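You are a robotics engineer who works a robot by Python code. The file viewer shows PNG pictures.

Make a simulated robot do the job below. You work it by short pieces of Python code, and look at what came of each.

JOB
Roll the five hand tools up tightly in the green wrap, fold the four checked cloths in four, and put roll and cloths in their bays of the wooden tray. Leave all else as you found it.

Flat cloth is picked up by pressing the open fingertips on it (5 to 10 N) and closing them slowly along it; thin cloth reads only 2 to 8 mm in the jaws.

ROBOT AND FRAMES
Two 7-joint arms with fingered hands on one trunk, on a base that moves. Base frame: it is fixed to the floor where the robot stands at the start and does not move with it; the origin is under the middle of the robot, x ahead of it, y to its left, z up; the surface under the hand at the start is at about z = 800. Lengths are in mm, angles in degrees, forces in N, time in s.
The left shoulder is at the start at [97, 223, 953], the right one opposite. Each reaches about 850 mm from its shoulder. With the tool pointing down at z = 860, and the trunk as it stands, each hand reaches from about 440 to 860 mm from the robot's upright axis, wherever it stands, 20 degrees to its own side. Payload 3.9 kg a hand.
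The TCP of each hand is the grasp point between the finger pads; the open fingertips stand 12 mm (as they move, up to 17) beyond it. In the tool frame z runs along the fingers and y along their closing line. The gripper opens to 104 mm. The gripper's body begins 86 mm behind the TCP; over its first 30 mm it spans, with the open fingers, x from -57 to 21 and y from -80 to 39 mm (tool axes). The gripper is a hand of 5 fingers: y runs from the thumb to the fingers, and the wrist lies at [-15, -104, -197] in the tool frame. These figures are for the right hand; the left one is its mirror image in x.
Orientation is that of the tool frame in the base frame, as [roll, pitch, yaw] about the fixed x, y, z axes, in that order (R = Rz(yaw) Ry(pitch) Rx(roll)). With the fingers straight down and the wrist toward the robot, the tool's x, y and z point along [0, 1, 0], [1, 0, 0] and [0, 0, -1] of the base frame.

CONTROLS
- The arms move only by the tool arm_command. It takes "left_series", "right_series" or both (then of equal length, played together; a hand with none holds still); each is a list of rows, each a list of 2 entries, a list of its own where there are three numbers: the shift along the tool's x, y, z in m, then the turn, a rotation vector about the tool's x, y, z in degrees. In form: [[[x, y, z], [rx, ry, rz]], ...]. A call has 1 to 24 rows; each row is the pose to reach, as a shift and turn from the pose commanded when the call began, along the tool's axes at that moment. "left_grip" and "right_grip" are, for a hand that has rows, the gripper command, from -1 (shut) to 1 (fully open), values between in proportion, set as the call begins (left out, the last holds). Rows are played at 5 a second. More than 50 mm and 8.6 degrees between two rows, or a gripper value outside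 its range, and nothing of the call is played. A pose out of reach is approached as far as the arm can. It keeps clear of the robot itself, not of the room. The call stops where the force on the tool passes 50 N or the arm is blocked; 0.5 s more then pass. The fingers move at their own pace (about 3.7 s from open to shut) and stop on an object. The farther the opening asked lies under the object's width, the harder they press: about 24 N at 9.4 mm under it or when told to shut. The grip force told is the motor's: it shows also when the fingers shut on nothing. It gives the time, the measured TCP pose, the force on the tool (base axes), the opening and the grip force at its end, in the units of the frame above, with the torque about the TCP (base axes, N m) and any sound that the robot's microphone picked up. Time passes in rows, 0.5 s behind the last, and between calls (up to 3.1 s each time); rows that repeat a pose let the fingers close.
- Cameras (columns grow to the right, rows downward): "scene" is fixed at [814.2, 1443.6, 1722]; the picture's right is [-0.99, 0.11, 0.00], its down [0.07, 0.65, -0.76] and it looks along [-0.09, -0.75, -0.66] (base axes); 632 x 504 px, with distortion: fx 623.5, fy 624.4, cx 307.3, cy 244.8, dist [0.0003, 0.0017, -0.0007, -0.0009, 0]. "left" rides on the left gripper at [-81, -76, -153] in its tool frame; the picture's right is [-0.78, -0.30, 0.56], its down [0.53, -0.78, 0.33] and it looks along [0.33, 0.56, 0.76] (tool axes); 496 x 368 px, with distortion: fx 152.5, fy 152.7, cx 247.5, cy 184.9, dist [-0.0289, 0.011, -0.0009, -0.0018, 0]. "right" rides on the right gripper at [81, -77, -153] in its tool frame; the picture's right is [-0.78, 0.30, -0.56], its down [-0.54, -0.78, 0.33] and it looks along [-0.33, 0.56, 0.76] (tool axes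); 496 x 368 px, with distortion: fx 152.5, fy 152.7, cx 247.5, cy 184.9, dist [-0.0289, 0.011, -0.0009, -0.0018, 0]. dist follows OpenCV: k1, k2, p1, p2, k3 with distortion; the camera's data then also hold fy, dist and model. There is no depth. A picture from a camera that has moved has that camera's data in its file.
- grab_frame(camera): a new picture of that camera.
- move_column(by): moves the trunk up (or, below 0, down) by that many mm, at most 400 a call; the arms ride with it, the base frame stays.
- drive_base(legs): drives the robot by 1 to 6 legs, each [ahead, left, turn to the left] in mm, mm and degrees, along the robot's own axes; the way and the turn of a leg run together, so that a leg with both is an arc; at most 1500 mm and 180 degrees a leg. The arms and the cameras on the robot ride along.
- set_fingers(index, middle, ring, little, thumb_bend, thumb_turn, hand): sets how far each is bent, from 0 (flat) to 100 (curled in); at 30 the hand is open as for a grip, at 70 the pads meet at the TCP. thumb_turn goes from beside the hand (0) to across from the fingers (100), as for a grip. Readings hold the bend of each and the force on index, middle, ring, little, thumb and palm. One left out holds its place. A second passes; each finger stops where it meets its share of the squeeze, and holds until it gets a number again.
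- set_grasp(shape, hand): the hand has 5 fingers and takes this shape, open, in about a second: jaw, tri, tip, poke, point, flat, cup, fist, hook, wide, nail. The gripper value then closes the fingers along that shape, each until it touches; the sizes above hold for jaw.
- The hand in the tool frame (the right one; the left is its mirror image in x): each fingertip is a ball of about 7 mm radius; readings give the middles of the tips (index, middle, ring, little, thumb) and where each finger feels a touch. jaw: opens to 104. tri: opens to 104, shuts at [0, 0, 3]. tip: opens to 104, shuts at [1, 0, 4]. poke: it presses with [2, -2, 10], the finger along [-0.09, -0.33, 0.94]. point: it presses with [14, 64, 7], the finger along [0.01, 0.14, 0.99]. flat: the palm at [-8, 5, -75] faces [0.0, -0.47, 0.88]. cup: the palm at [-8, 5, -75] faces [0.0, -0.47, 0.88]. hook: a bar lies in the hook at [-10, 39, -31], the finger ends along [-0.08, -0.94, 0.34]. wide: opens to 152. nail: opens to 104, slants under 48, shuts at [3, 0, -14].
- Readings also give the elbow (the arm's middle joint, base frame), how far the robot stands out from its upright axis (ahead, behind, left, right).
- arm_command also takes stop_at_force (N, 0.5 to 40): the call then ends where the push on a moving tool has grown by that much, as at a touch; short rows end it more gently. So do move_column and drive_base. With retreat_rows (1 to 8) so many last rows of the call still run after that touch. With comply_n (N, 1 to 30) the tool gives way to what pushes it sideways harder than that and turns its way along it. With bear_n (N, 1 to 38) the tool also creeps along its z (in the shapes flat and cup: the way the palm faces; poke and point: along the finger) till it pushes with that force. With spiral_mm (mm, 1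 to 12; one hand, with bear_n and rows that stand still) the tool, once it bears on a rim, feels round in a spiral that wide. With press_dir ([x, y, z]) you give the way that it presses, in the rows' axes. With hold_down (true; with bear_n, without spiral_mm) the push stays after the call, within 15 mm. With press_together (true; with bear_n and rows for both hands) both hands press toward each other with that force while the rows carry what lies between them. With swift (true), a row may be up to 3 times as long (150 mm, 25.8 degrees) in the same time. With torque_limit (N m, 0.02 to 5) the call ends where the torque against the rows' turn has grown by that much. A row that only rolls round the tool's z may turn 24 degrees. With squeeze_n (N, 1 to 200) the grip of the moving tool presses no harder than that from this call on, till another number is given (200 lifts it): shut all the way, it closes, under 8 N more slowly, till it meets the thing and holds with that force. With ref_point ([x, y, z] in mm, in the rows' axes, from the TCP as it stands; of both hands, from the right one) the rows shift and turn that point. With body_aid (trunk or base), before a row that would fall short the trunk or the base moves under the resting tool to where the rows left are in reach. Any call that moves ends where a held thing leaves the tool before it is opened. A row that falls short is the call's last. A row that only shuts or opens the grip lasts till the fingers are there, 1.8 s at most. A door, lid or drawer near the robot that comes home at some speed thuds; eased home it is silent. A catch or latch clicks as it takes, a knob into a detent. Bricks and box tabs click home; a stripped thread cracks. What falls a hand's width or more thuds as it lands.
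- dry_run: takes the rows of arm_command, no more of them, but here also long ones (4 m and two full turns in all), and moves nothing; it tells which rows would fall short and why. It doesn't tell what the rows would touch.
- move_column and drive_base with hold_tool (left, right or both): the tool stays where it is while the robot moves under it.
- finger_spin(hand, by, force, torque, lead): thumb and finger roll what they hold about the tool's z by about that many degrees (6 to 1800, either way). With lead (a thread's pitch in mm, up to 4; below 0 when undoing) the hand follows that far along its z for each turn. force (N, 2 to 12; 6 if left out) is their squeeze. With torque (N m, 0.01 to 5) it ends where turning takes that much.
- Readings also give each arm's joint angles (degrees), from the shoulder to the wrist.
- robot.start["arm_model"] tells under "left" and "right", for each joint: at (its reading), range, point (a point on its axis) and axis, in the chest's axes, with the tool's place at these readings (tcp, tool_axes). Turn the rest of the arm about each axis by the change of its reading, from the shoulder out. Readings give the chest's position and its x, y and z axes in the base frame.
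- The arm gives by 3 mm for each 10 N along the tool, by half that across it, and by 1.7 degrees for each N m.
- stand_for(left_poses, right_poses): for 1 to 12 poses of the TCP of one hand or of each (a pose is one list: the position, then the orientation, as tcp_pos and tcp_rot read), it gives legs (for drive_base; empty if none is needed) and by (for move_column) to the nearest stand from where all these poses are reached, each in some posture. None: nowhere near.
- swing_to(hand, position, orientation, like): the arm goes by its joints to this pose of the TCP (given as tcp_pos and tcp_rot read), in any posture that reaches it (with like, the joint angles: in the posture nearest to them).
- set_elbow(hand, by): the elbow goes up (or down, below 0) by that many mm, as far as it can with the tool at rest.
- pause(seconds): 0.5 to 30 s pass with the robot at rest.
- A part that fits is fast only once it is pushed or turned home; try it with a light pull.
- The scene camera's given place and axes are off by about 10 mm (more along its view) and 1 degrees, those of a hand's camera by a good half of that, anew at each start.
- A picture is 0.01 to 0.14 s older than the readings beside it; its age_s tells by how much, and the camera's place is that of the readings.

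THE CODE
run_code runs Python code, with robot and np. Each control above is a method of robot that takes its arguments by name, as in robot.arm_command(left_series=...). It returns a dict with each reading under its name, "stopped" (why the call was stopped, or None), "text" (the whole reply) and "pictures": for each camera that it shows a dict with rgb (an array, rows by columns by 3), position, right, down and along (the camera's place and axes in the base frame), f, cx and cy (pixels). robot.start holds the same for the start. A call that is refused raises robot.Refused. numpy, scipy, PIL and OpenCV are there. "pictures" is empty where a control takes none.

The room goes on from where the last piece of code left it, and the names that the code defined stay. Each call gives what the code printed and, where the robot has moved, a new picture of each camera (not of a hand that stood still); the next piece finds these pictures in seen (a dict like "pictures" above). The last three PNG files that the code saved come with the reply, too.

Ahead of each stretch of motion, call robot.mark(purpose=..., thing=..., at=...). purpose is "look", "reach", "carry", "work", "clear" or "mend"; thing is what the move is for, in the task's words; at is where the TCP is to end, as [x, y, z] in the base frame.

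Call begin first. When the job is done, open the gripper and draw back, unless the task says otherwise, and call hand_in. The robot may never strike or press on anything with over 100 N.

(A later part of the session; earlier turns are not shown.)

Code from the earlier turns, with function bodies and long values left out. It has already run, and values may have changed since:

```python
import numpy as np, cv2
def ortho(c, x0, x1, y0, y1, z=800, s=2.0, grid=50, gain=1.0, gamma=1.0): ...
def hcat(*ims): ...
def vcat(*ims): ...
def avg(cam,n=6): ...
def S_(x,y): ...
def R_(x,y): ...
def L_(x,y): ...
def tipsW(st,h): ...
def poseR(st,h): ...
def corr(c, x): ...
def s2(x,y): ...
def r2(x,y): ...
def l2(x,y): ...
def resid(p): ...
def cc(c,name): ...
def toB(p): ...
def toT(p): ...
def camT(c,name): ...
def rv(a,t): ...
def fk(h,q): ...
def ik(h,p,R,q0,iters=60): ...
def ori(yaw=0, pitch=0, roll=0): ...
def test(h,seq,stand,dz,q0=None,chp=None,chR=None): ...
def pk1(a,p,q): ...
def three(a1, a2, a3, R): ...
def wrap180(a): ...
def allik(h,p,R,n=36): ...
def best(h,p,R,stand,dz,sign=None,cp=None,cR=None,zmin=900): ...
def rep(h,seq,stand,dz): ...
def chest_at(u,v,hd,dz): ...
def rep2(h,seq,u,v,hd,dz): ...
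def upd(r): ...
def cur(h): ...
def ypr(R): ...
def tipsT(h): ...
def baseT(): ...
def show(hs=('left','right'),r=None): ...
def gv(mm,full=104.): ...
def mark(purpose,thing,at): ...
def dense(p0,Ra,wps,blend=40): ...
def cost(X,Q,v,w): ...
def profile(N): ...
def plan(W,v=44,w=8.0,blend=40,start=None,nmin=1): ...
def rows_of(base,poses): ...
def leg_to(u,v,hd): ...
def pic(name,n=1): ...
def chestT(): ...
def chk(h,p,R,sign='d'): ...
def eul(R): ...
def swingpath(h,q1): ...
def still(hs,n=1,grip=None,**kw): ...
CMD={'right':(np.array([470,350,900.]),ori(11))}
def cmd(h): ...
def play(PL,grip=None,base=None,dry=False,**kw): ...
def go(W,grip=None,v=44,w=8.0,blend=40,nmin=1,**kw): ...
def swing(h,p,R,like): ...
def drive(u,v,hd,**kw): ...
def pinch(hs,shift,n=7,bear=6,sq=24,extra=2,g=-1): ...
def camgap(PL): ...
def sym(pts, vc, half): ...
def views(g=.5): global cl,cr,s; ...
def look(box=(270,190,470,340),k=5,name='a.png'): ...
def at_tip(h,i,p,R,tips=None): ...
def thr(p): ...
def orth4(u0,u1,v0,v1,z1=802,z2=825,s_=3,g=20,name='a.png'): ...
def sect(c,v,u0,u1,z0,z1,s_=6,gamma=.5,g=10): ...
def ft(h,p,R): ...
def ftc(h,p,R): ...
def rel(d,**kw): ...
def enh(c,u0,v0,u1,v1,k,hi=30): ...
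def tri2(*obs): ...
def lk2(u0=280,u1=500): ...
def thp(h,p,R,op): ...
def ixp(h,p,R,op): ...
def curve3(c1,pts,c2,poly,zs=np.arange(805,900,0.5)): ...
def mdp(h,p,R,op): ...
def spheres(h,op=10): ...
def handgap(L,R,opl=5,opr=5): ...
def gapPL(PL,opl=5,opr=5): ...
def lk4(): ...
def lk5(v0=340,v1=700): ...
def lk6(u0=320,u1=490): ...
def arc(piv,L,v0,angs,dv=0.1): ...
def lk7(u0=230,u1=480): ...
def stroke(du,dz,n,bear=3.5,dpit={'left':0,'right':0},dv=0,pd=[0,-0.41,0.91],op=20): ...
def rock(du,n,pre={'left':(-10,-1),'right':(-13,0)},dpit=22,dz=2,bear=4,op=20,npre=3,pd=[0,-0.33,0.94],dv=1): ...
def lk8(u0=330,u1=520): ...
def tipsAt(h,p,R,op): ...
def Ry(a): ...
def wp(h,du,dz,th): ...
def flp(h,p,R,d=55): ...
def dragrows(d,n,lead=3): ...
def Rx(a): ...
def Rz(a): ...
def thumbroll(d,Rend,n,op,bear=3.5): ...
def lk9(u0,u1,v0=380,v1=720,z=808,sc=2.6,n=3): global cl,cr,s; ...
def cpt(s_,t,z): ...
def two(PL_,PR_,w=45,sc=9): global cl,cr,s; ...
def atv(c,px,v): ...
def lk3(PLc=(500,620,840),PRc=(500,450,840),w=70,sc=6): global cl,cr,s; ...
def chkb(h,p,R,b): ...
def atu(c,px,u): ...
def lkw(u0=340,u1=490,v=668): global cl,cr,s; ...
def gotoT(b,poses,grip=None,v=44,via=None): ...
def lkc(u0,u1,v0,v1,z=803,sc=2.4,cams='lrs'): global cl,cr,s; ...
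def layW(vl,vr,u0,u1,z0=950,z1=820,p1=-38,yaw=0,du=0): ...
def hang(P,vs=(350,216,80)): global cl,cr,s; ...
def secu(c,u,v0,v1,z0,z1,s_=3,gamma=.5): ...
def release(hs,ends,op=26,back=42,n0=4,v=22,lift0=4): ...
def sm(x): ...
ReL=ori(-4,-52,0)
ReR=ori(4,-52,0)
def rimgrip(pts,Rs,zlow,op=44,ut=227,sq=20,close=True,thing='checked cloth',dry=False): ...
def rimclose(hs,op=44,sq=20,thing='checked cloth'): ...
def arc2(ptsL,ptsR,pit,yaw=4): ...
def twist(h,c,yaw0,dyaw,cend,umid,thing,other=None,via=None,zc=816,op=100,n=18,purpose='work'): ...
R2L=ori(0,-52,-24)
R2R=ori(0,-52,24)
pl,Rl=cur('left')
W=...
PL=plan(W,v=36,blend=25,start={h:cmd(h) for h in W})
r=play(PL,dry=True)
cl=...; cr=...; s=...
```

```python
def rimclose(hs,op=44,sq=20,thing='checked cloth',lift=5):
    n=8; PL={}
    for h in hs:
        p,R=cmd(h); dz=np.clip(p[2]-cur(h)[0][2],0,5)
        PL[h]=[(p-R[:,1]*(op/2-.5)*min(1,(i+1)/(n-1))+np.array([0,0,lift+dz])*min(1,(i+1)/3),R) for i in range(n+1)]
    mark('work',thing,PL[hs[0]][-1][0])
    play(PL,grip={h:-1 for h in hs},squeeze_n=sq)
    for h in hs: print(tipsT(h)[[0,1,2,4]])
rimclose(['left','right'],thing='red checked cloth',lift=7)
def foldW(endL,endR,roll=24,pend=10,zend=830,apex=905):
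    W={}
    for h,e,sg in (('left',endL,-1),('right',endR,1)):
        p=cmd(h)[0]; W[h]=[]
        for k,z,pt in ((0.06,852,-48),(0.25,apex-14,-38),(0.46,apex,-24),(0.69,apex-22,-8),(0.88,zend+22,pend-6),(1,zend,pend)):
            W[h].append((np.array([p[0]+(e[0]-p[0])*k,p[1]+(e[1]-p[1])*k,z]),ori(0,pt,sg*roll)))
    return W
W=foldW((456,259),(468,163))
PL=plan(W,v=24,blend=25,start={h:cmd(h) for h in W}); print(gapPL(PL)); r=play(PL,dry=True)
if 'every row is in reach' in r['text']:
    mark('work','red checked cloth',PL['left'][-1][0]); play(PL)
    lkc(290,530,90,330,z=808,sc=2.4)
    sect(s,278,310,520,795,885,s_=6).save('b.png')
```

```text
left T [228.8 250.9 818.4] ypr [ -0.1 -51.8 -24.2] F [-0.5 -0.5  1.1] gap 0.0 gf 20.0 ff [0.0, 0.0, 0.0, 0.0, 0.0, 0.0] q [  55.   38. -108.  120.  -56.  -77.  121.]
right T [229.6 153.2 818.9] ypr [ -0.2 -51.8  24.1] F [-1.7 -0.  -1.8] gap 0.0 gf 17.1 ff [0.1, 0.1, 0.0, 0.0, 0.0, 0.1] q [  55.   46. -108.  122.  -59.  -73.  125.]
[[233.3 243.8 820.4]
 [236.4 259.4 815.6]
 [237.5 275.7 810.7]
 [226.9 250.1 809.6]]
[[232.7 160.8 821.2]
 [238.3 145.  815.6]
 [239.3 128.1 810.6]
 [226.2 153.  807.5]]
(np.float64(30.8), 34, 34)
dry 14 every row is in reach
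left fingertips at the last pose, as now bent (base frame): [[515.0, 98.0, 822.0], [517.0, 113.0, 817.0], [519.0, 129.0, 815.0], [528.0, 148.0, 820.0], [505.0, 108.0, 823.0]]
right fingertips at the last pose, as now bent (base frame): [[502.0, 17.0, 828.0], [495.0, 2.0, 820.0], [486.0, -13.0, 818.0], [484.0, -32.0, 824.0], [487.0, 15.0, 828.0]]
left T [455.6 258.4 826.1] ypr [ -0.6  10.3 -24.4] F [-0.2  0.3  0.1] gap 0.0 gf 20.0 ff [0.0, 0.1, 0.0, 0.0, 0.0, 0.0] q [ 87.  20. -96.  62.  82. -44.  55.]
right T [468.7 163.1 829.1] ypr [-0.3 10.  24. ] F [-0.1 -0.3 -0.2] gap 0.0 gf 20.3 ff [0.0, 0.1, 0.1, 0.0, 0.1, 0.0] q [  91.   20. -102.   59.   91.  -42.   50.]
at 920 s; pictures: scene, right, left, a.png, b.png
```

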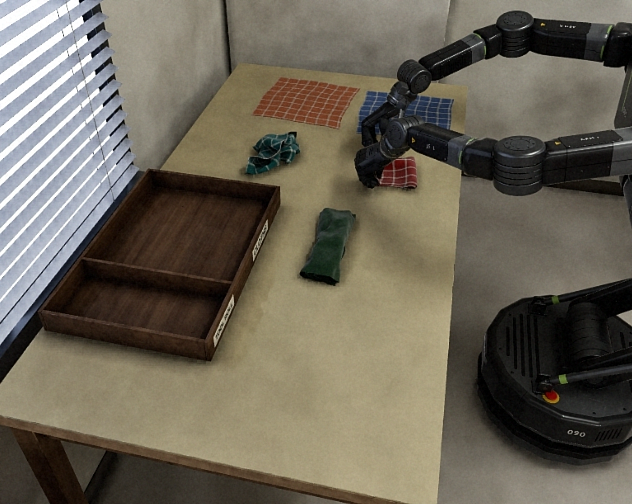

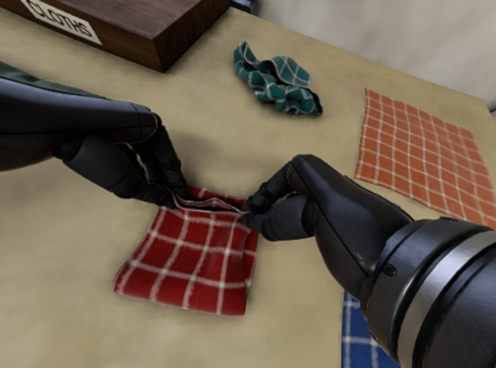

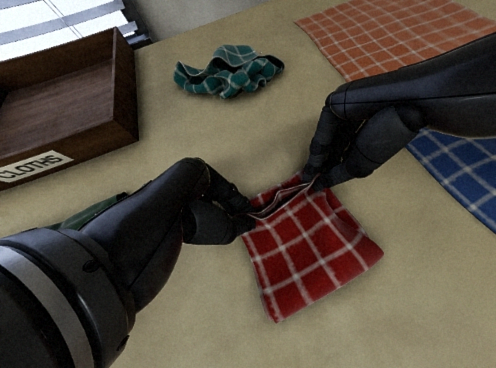

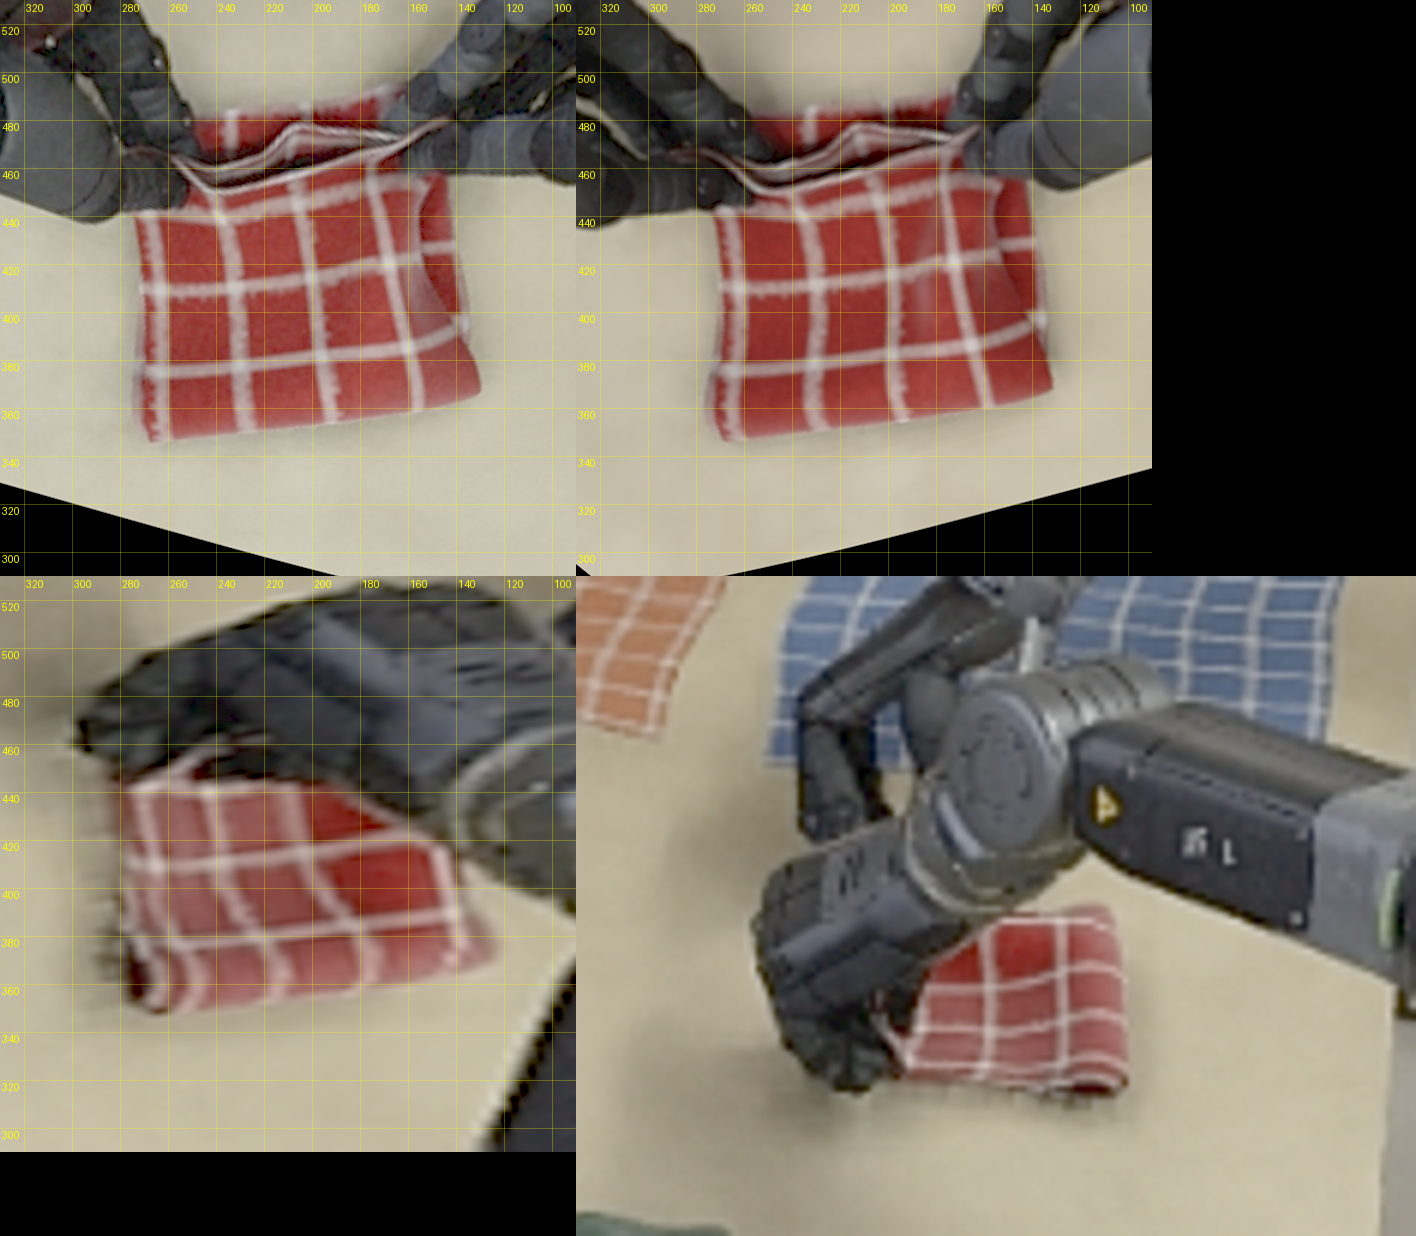

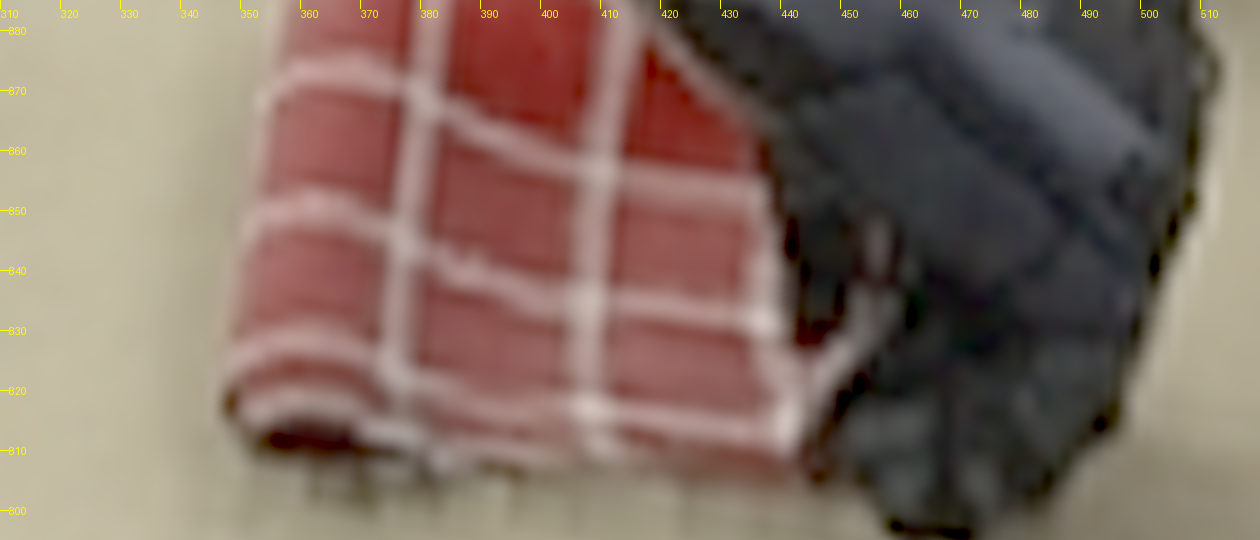

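```python
def relfwd(op=32,fwd=30,ends=None):
    PL={}; W={}; st={}
    for h,sg in (('left',1),('right',-1)):
        p,R=cmd(h)
        PL[h]=[(p+np.array([fwd*k,0,10*min(1,k*1.5)]),R) for k in (0.15,0.4,0.65,0.85,1.0)]
        st[h]=PL[h][-1]
        W[h]=[(st[h][0]+np.array([6,6*sg,38.]),R)]+ends[h]
    P2=plan(W,v=30,blend=18,start=st)
    return {h:PL[h]+P2[h] for h in PL}
PL=relfwd(ends={'left':[(np.array([440,300,900.]),ori(0,-4,-14))],'right':[(np.array([440,90,900.]),ori(0,-4,14))]})
r=play(PL,dry=True); print(gapPL(PL,32,32))
if 'every row is in reach' in r['text']:
    mark('clear','red checked cloth',PL['left'][-1][0]); play(PL,grip={'left':gv(32),'right':gv(32)})
    lkc(290,530,90,330,z=808,sc=2.4)
```

```text
dry 11 every row is in reach
left fingertips at the last pose, as now bent (base frame): [[514.0, 142.0, 892.0], [517.0, 158.0, 889.0], [520.0, 174.0, 889.0], [527.0, 192.0, 898.0], [504.0, 152.0, 891.0]]
right fingertips at the last pose, as now bent (base frame): [[453.0, -46.0, 897.0], [448.0, -60.0, 893.0], [439.0, -76.0, 892.0], [435.0, -93.0, 902.0], [440.0, -49.0, 896.0]]
(np.float64(31.1), 34, 34)
left T [439.7 299.8 895.9] ypr [  0.   -4.  -14.5] F [0.2 0.1 0.1] gap 32.5 gf 0.1 ff [0.0, 0.0, 0.0, 0.0, 0.0, 0.0] q [  98.   30. -103.   86.   60.  -48.   76.]
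right T [441.1  89.7 899.7] ypr [-0.1 -4.2 14.3] F [-0.5 -0.9 -0.8] gap 30.4 gf 0.0 ff [0.0, 0.0, 0.0, 0.0, 0.0, 0.0] q [ 103.   36. -109.   87.   65.  -42.   70.]
at 923 s; pictures: scene, right, left, a.png
```

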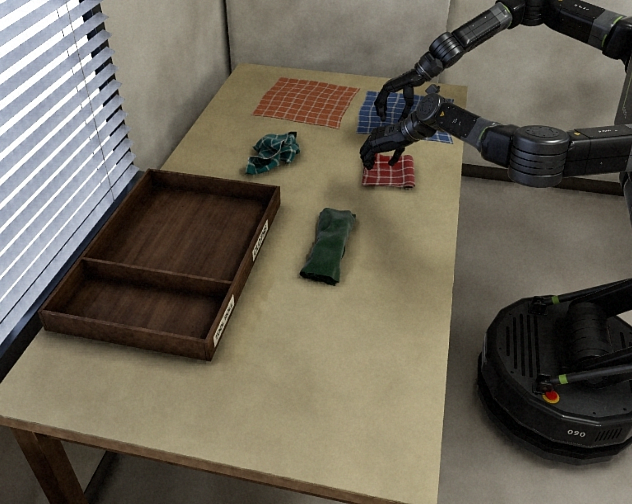

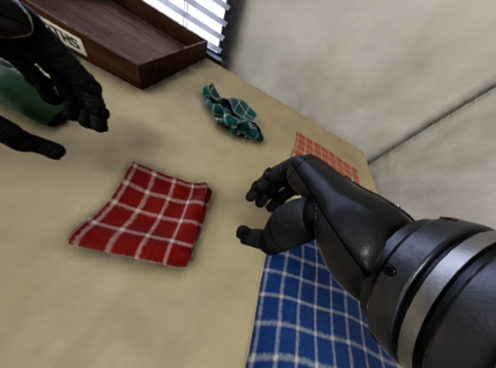

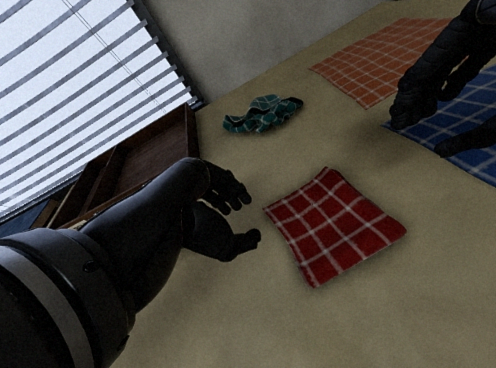

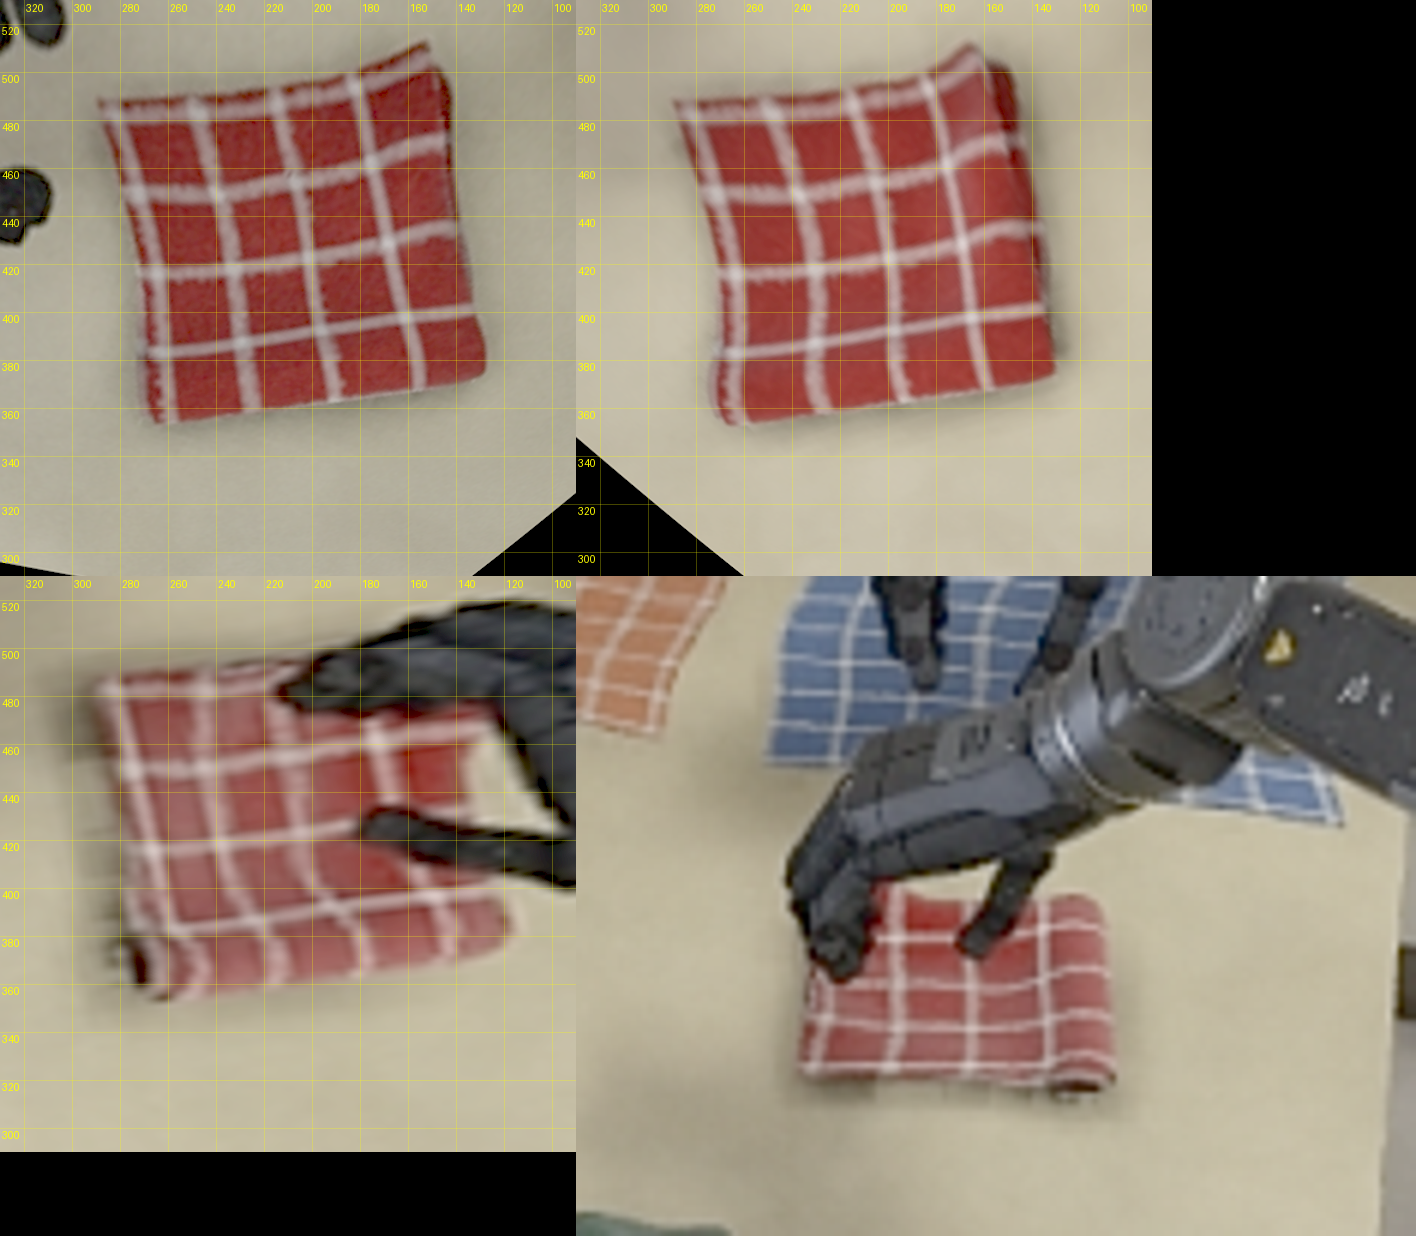

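```python
def slide(h,c,yaw0,cend,dyaw,thing,op=44,zc=820,other=None,via=None,n=9,bear=5,purpose='carry'):
    Ra=ori(yaw0,-0.8,0); c=np.array(c,float)
    W={h:(via or [])+[(np.array([c[0],c[1],zc+45.]),Ra),(np.array([c[0],c[1],zc+12.]),Ra)]}
    if other: W.update(other)
    PL=plan(W,v=36,blend=25,start={k:cmd(k) for k in W}); print(gapPL(PL,op,op)); r=play(PL,dry=True)
    if 'every row is in reach' not in r['text']: return False
    mark('reach',thing,[c[0],c[1],zc]); play(PL,grip={h:gv(op)})
    p,R=cur(h); pc=cmd(h)[0]
    go({h:[(np.array([c[0],c[1],zc+pc[2]-p[2]-5]),Ra)]},v=8,stop_at_force=2.5)
    CMD.pop(h,None); p,R=cur(h); print(tipsT(h))
    f=np.concatenate([[0,0],profile(n)[0]])
    rows=[(np.array([p[0]+(cend[0]-p[0])*k**1.6,p[1]+(cend[1]-p[1])*(1-(1-k)**1.3),p[2]]),Rz(dyaw*k)@R) for k in f]
    mark(purpose,thing,[cend[0],cend[1],zc]); play({h:rows},bear_n=bear); CMD.pop(h,None); print(tipsT(h))
    return True
ok=slide('left',(443,211),9,(296,455),-8,'folded red checked cloth',other={'right':[(np.array([400,-20,900.]),ori(4,-22,6))]},via=[(np.array([441,250,885.]),ori(6,-2,-4))],n=11)
lkc(190,430,330,570,z=808,sc=2.4)
```

```text
(np.float64(51.3), 34, 34)
dry 5 every row is in reach
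left fingertips at the last pose, as now bent (base frame): [[508.0, 54.0, 824.0], [510.0, 71.0, 824.0], [513.0, 87.0, 828.0], [518.0, 102.0, 841.0], [462.0, 68.0, 825.0]]
right fingertips at the last pose, as now bent (base frame): [[398.0, -142.0, 905.0], [395.0, -159.0, 903.0], [390.0, -174.0, 905.0], [385.0, -191.0, 916.0], [354.0, -137.0, 888.0]]
left T [442.7 210.9 828.4] ypr [ 8.6 -0.6 -0.3] F [ 0.2 -0.2  0.2] gap 42.3 gf 0.3 ff [0.1, 0.0, 0.0, 0.0, 0.0, 0.0] q [  94.    5. -108.   65.   58.  -63.   83.]
right T [400.3 -20.9 899.1] ypr [  4.  -22.    6.3] F [-0.8 -0.7 -0.8] gap 30.4 gf 0.0 ff [0.0, 0.0, 0.0, 0.1, 0.0, 0.1] q [  99.   59. -109.  107.   28.  -38.   82.]
left T [442.4 210.7 815.6] ypr [ 8.6 -0.7 -0.3] F [ 0.4 -0.3  1.7] gap 42.7 gf 0.0 ff [0.0, 0.0, 0.0, 0.1, 0.0, 0.0] q [  93.    4. -108.   64.   57.  -63.   84.]
[[471.7 208.8 812.2]
 [469.8 225.8 811.6]
 [466.8 241.5 816. ]
 [466.7 258.4 829.4]
 [412.6 205.4 811.7]]
left T [296.  454.4 815.1] ypr [ 0.8 -0.9 -0.4] F [ 1.2 -0.7  6.3] gap 43.8 gf 0.0 ff [0.0, 0.1, 0.0, 0.1, 0.0, 0.0] q [  95.   57. -111.  117.   41.  -58.   80.]
[[324.7 448.5 811.8]
 [325.2 465.6 811.2]
 [324.3 481.6 815.6]
 [326.4 498.3 828.9]
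 [266.  454.4 811.9]]
at 929 s; pictures: scene, right, left, a.png
```

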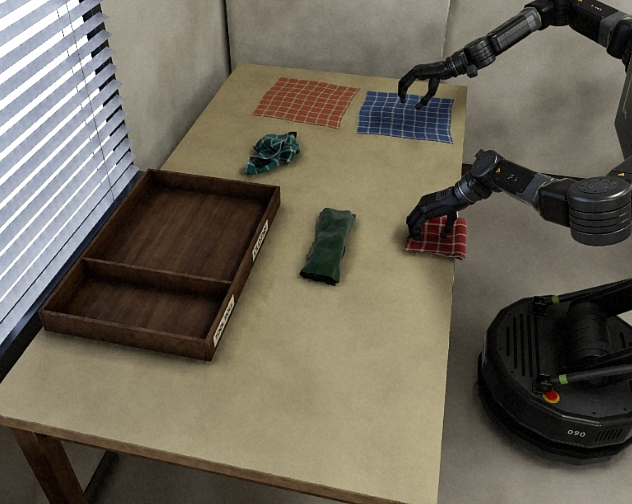

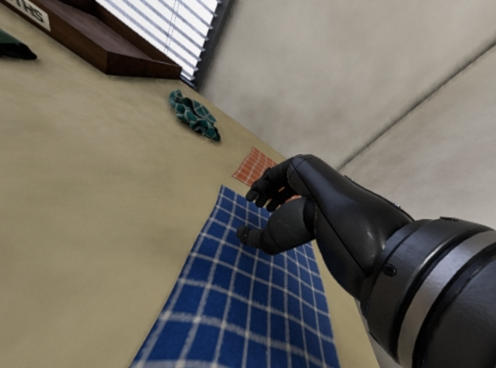

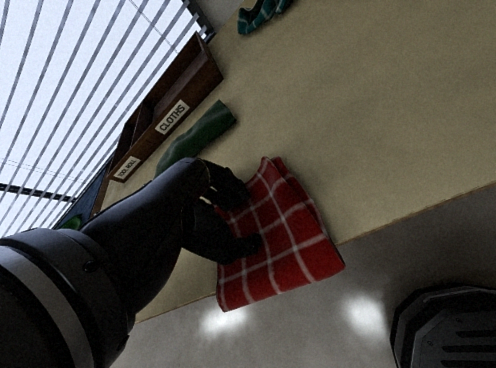

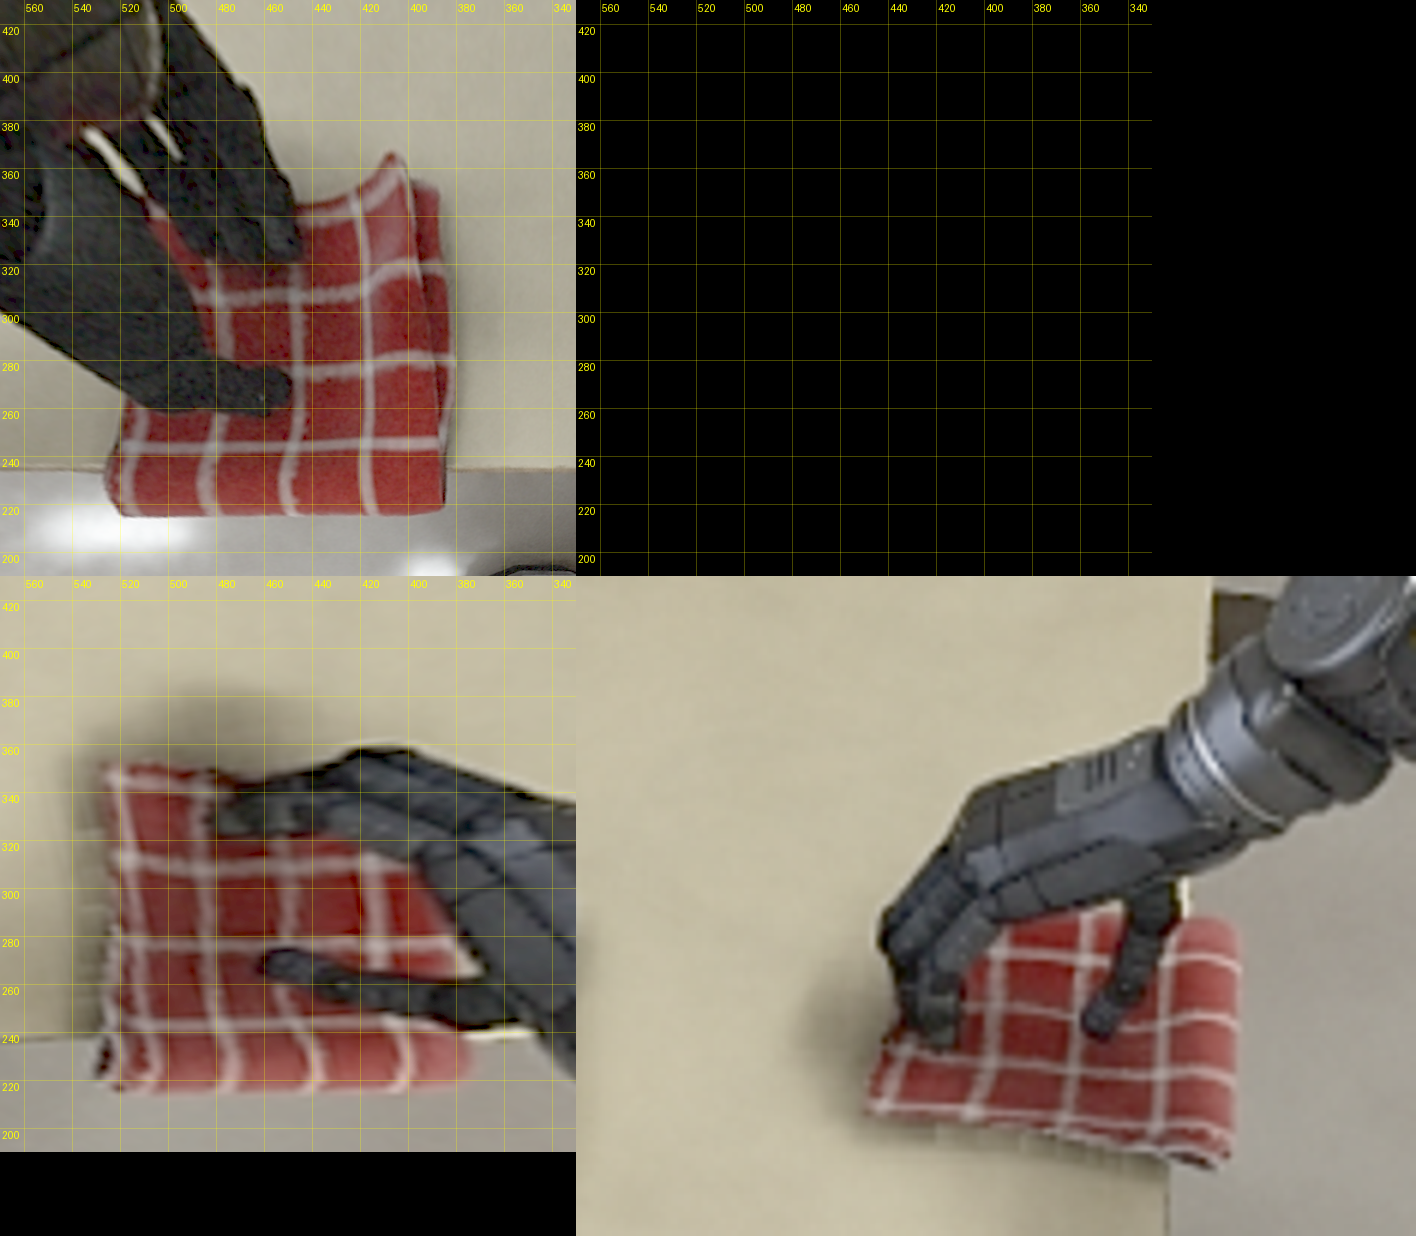

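```python
RdL=ori(-4,-40,0); RdR=ori(4,-40,0)
pl,Rl=cur('left')
mark('reach','blue checked cloth',[325,0,890])
ok=gotoT((-196,-132,0),{'left':thp('left',(312,-12,865),RdL,44),'right':thp('right',(312,-252,865),RdR,44)},grip={'right':gv(44)},via={'left':[(pl+[0,0,45],Rl)]})
lkc(220,600,-310,70,z=803,sc=1.5)
```

```text
gap (np.float64(51.0), 34, 34)
dry 8 every row is in reach
left fingertips at the last pose, as now bent (base frame): [[443.0, 207.0, 898.0], [449.0, 223.0, 898.0], [453.0, 239.0, 901.0], [453.0, 256.0, 913.0], [403.0, 231.0, 861.0]]
right fingertips at the last pose, as now bent (base frame): [[369.0, -3.0, 898.0], [365.0, -19.0, 898.0], [359.0, -34.0, 901.0], [349.0, -48.0, 912.0], [332.0, 0.0, 868.0]]
left T [333.  342.6 882.8] ypr [ -4.3 -39.4  -0.1] F [ 0.1 -0.7  0.5] gap 44.1 gf 0.1 ff [0.1, 0.1, 0.0, 0.0, 0.1, 0.0] q [  84.   44. -109.  124.  -12.  -78.  105.]
right T [332.4 104.1 886.3] ypr [  3.4 -40.   -0. ] F [-1.3 -0.4 -0.9] gap 41.3 gf 0.1 ff [0.0, 0.0, 0.1, 0.0, 0.1, 0.1] q [  82.   43. -106.  124.  -12.  -78.  103.]
left T [332.8 -10.6 882.8] ypr [ -4.  -39.4   0.1] F [ 0.1 -0.7  0.8] gap 44.1 gf 0.0 ff [0.1, 0.1, 0.0, 0.0, 0.0, 0.1] q [  84.   44. -109.  124.  -12.  -77.  105.]
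right T [ 333.9 -248.4  886. ] ypr [  3.7 -40.    0.3] F [-1.4 -0.7 -1.3] gap 41.3 gf 0.1 ff [0.0, 0.0, 0.0, 0.0, 0.0, 0.0] q [  82.   43. -106.  124.  -12.  -78.  103.]
base [-199.8 -127.7    0. ]
at 934 s; pictures: scene, right, left, a.png
```

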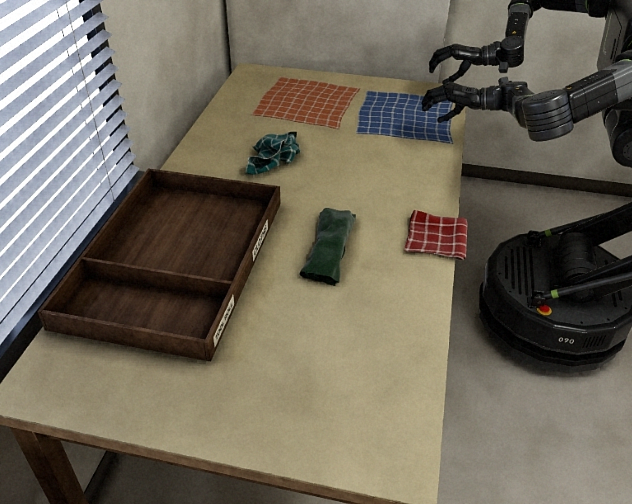

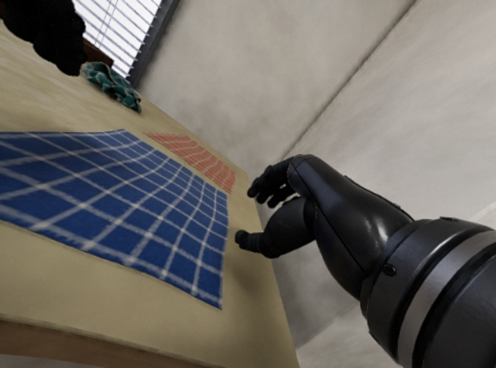

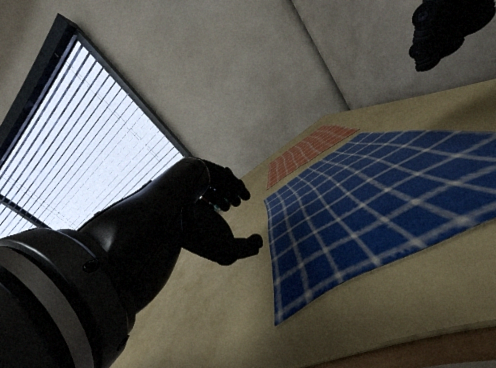

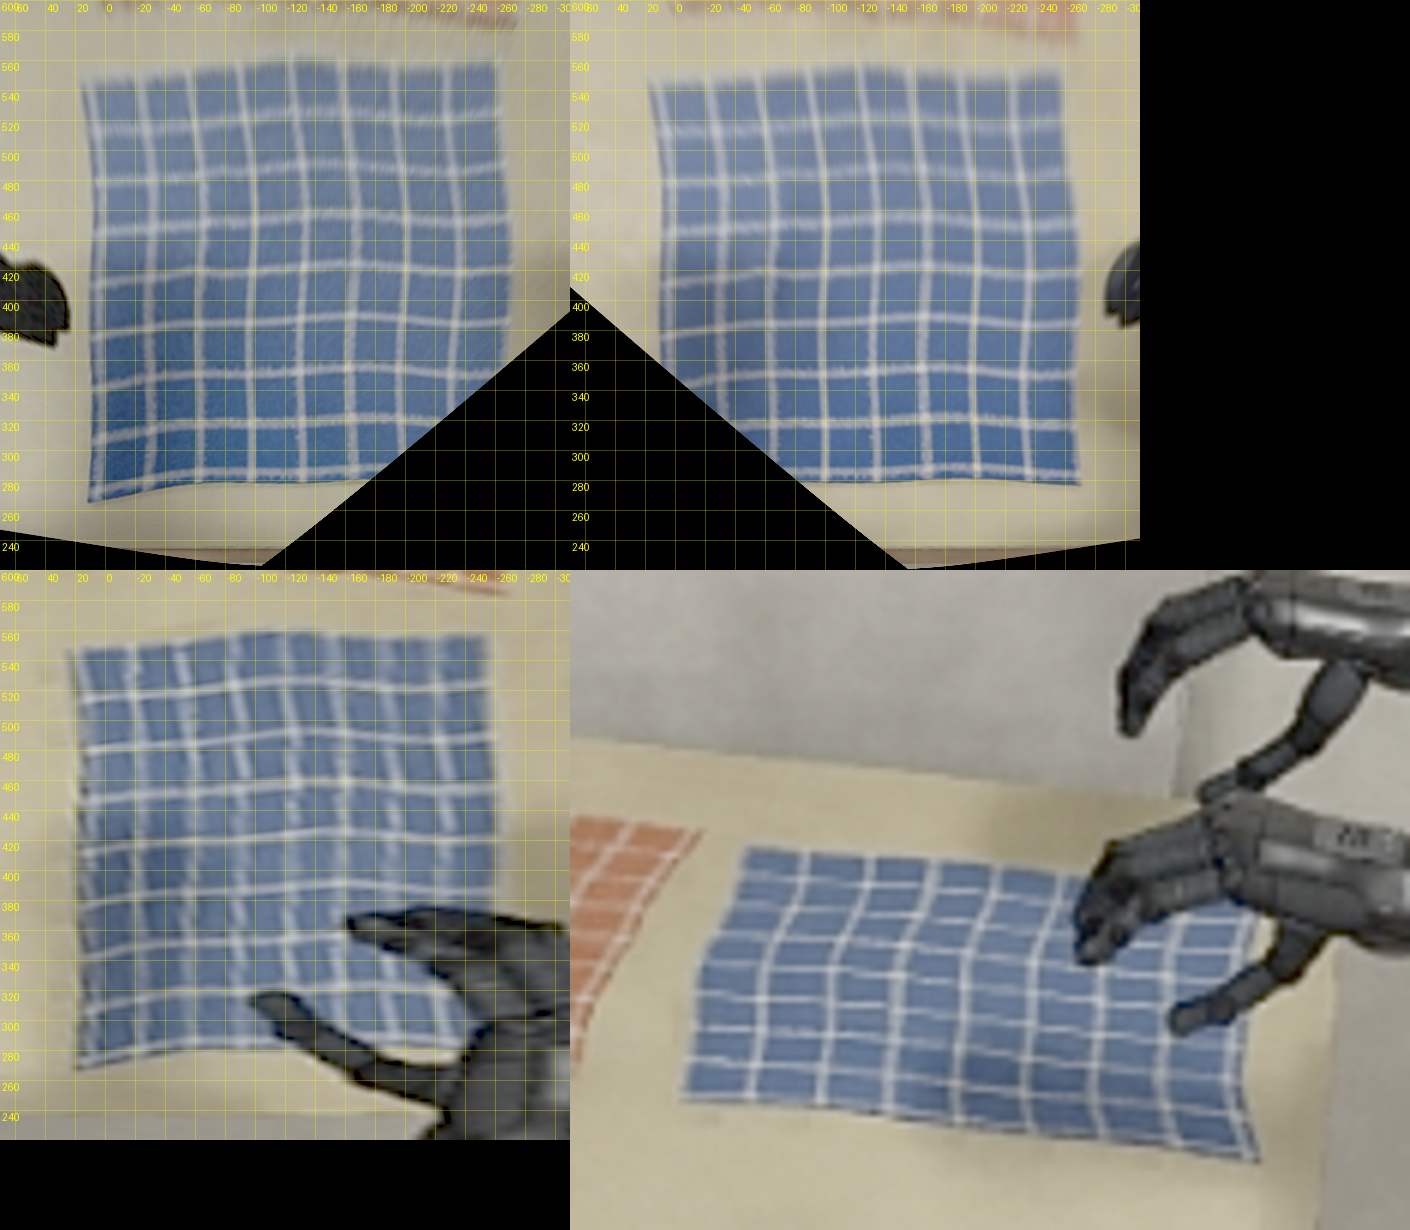

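```python
def thumbdrag(cont,d,Rs,thing,op=44,n=6,pitch=-40,bear=3.8):
    W={h:[thp(h,(c[0],c[1],838),Rs[h],op),thp(h,(c[0],c[1],817+max(0,cmd(h)[0][2]-cur(h)[0][2])),Rs[h],op)] for h,c in cont.items()}
    h0=list(cont)[0]; mark('reach',thing,W[h0][-1][0]); go(W,v=26,blend=12)
    rel({h:[0,0,808.5-tipsT(h)[4][2]] for h in cont},v=6,stop_at_force=2.5)
    for h in cont: CMD.pop(h,None); print(tipsT(h)[4])
    mark('work',thing,cur(h0)[0]+np.array([d[h0][0],d[h0][1],0]))
    a=np.radians(-pitch)
    play(dragrows({h:(cont[h][0]+d[h][0]-tipsT(h)[4][0]+0*1,d[h][1]) for h in cont},n,lead=2),bear_n=bear,press_dir=[0,-np.sin(a),np.cos(a)])
    for h in cont: CMD.pop(h,None); print(tipsT(h)[4])
def pregrip(pts,Rs,op=44,z=822):
    W={h:[(cur(h)[0]+[0,0,16],cur(h)[1]),thp(h,(198,v,z),Rs[h],op)] for h,v in pts.items()}
    go(W,v=28,blend=12)
def lkrim(v0,v1,vs,u=222,s_=3.8):
    global s,cl,cr
    s=pic('scene',6); cl=pic('left',5); cr=pic('right',5)
    vcat(secu(cl,u,v0,v1,750,830,s_=s_,gamma=.42),secu(cr,u,v0,v1,750,830,s_=s_),hcat(sect(s,vs,190,290,750,830,s_=5),ortho(s,190,540,v0,v1,z=804,s=1.7,gamma=.5,grid=20))).save('a.png')
thumbdrag({'left':(307,-14),'right':(317,-246)},{'left':(-57,0),'right':(-67,0)},{'left':RdL,'right':RdR},'blue checked cloth')
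mark('reach','near edge of the blue checked cloth',[215,-9,848])
pregrip({'left':-9,'right':-250},{'left':ReL,'right':ReR})
lkrim(-295,35,11)
```

```text
left T [327.5 -13.6 838.3] ypr [ -3.7 -39.9  -0.3] F [ 0.  -0.7  0.8] gap 44.1 gf 0.1 ff [0.0, 0.1, 0.0, 0.0, 0.1, 0.1] q [  78.   41. -112.  119.  -19.  -78.  109.]
right T [ 337.2 -242.5  838.9] ypr [  3.9 -40.    0. ] F [-1.5 -0.2 -1.4] gap 41.3 gf 0.1 ff [0.0, 0.0, 0.1, 0.1, 0.0, 0.1] q [  76.   40. -108.  118.  -18.  -77.  107.]
left T [327.5 -13.7 830.2] ypr [ -3.8 -39.8  -0.1] F [-0.4 -0.5  2.5] gap 43.8 gf 0.0 ff [0.1, 0.0, 0.2, 0.0, 0.1, 0.1] q [  77.   40. -112.  118.  -20.  -78.  109.]
right T [ 337.7 -243.5  830.8] ypr [  3.9 -40.    0. ] F [-1.1 -0.5 -0.1] gap 40.9 gf 0.1 ff [0.1, 0.0, 0.0, 0.0, 0.1, 0.1] q [  76.   40. -108.  117.  -20.  -77.  107.]
[307.2 -12.5 810.4]
[ 317.  -244.7  809.8]
left T [270.6 -13.4 831.2] ypr [ -3.6 -39.9  -0.3] F [ 0.3 -0.5  6.1] gap 44.8 gf 0.1 ff [0.1, 0.0, 0.0, 0.0, 0.1, 0.0] q [  73.   43. -112.  128.  -25.  -86.  107.]
right T [ 271.4 -242.9  829.7] ypr [  3.6 -40.2   0.3] F [0.4 0.  5.7] gap 43.0 gf 0.0 ff [0.1, 0.0, 0.0, 0.0, 0.0, 0.1] q [  70.   43. -109.  127.  -26.  -86.  105.]
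[249.3 -11.9 809.5]
[ 252.1 -243.8  809.1]
left T [213.7  -9.7 845.9] ypr [ -4.2 -52.   -0.2] F [ 0.1 -0.5  1. ] gap 45.1 gf 0.0 ff [0.0, 0.1, 0.1, 0.0, 0.0, 0.0] q [  63.   43. -117.  133.  -49.  -98.  105.]
right T [ 213.8 -249.6  843.7] ypr [  4.5 -51.7  -0.3] F [-1.5  0.  -1.7] gap 42.7 gf 0.1 ff [0.0, 0.1, 0.0, 0.0, 0.0, 0.0] q [  63.   43. -117.  133.  -48.  -98.  105.]
at 941 s; pictures: scene, right, left, a.png
```

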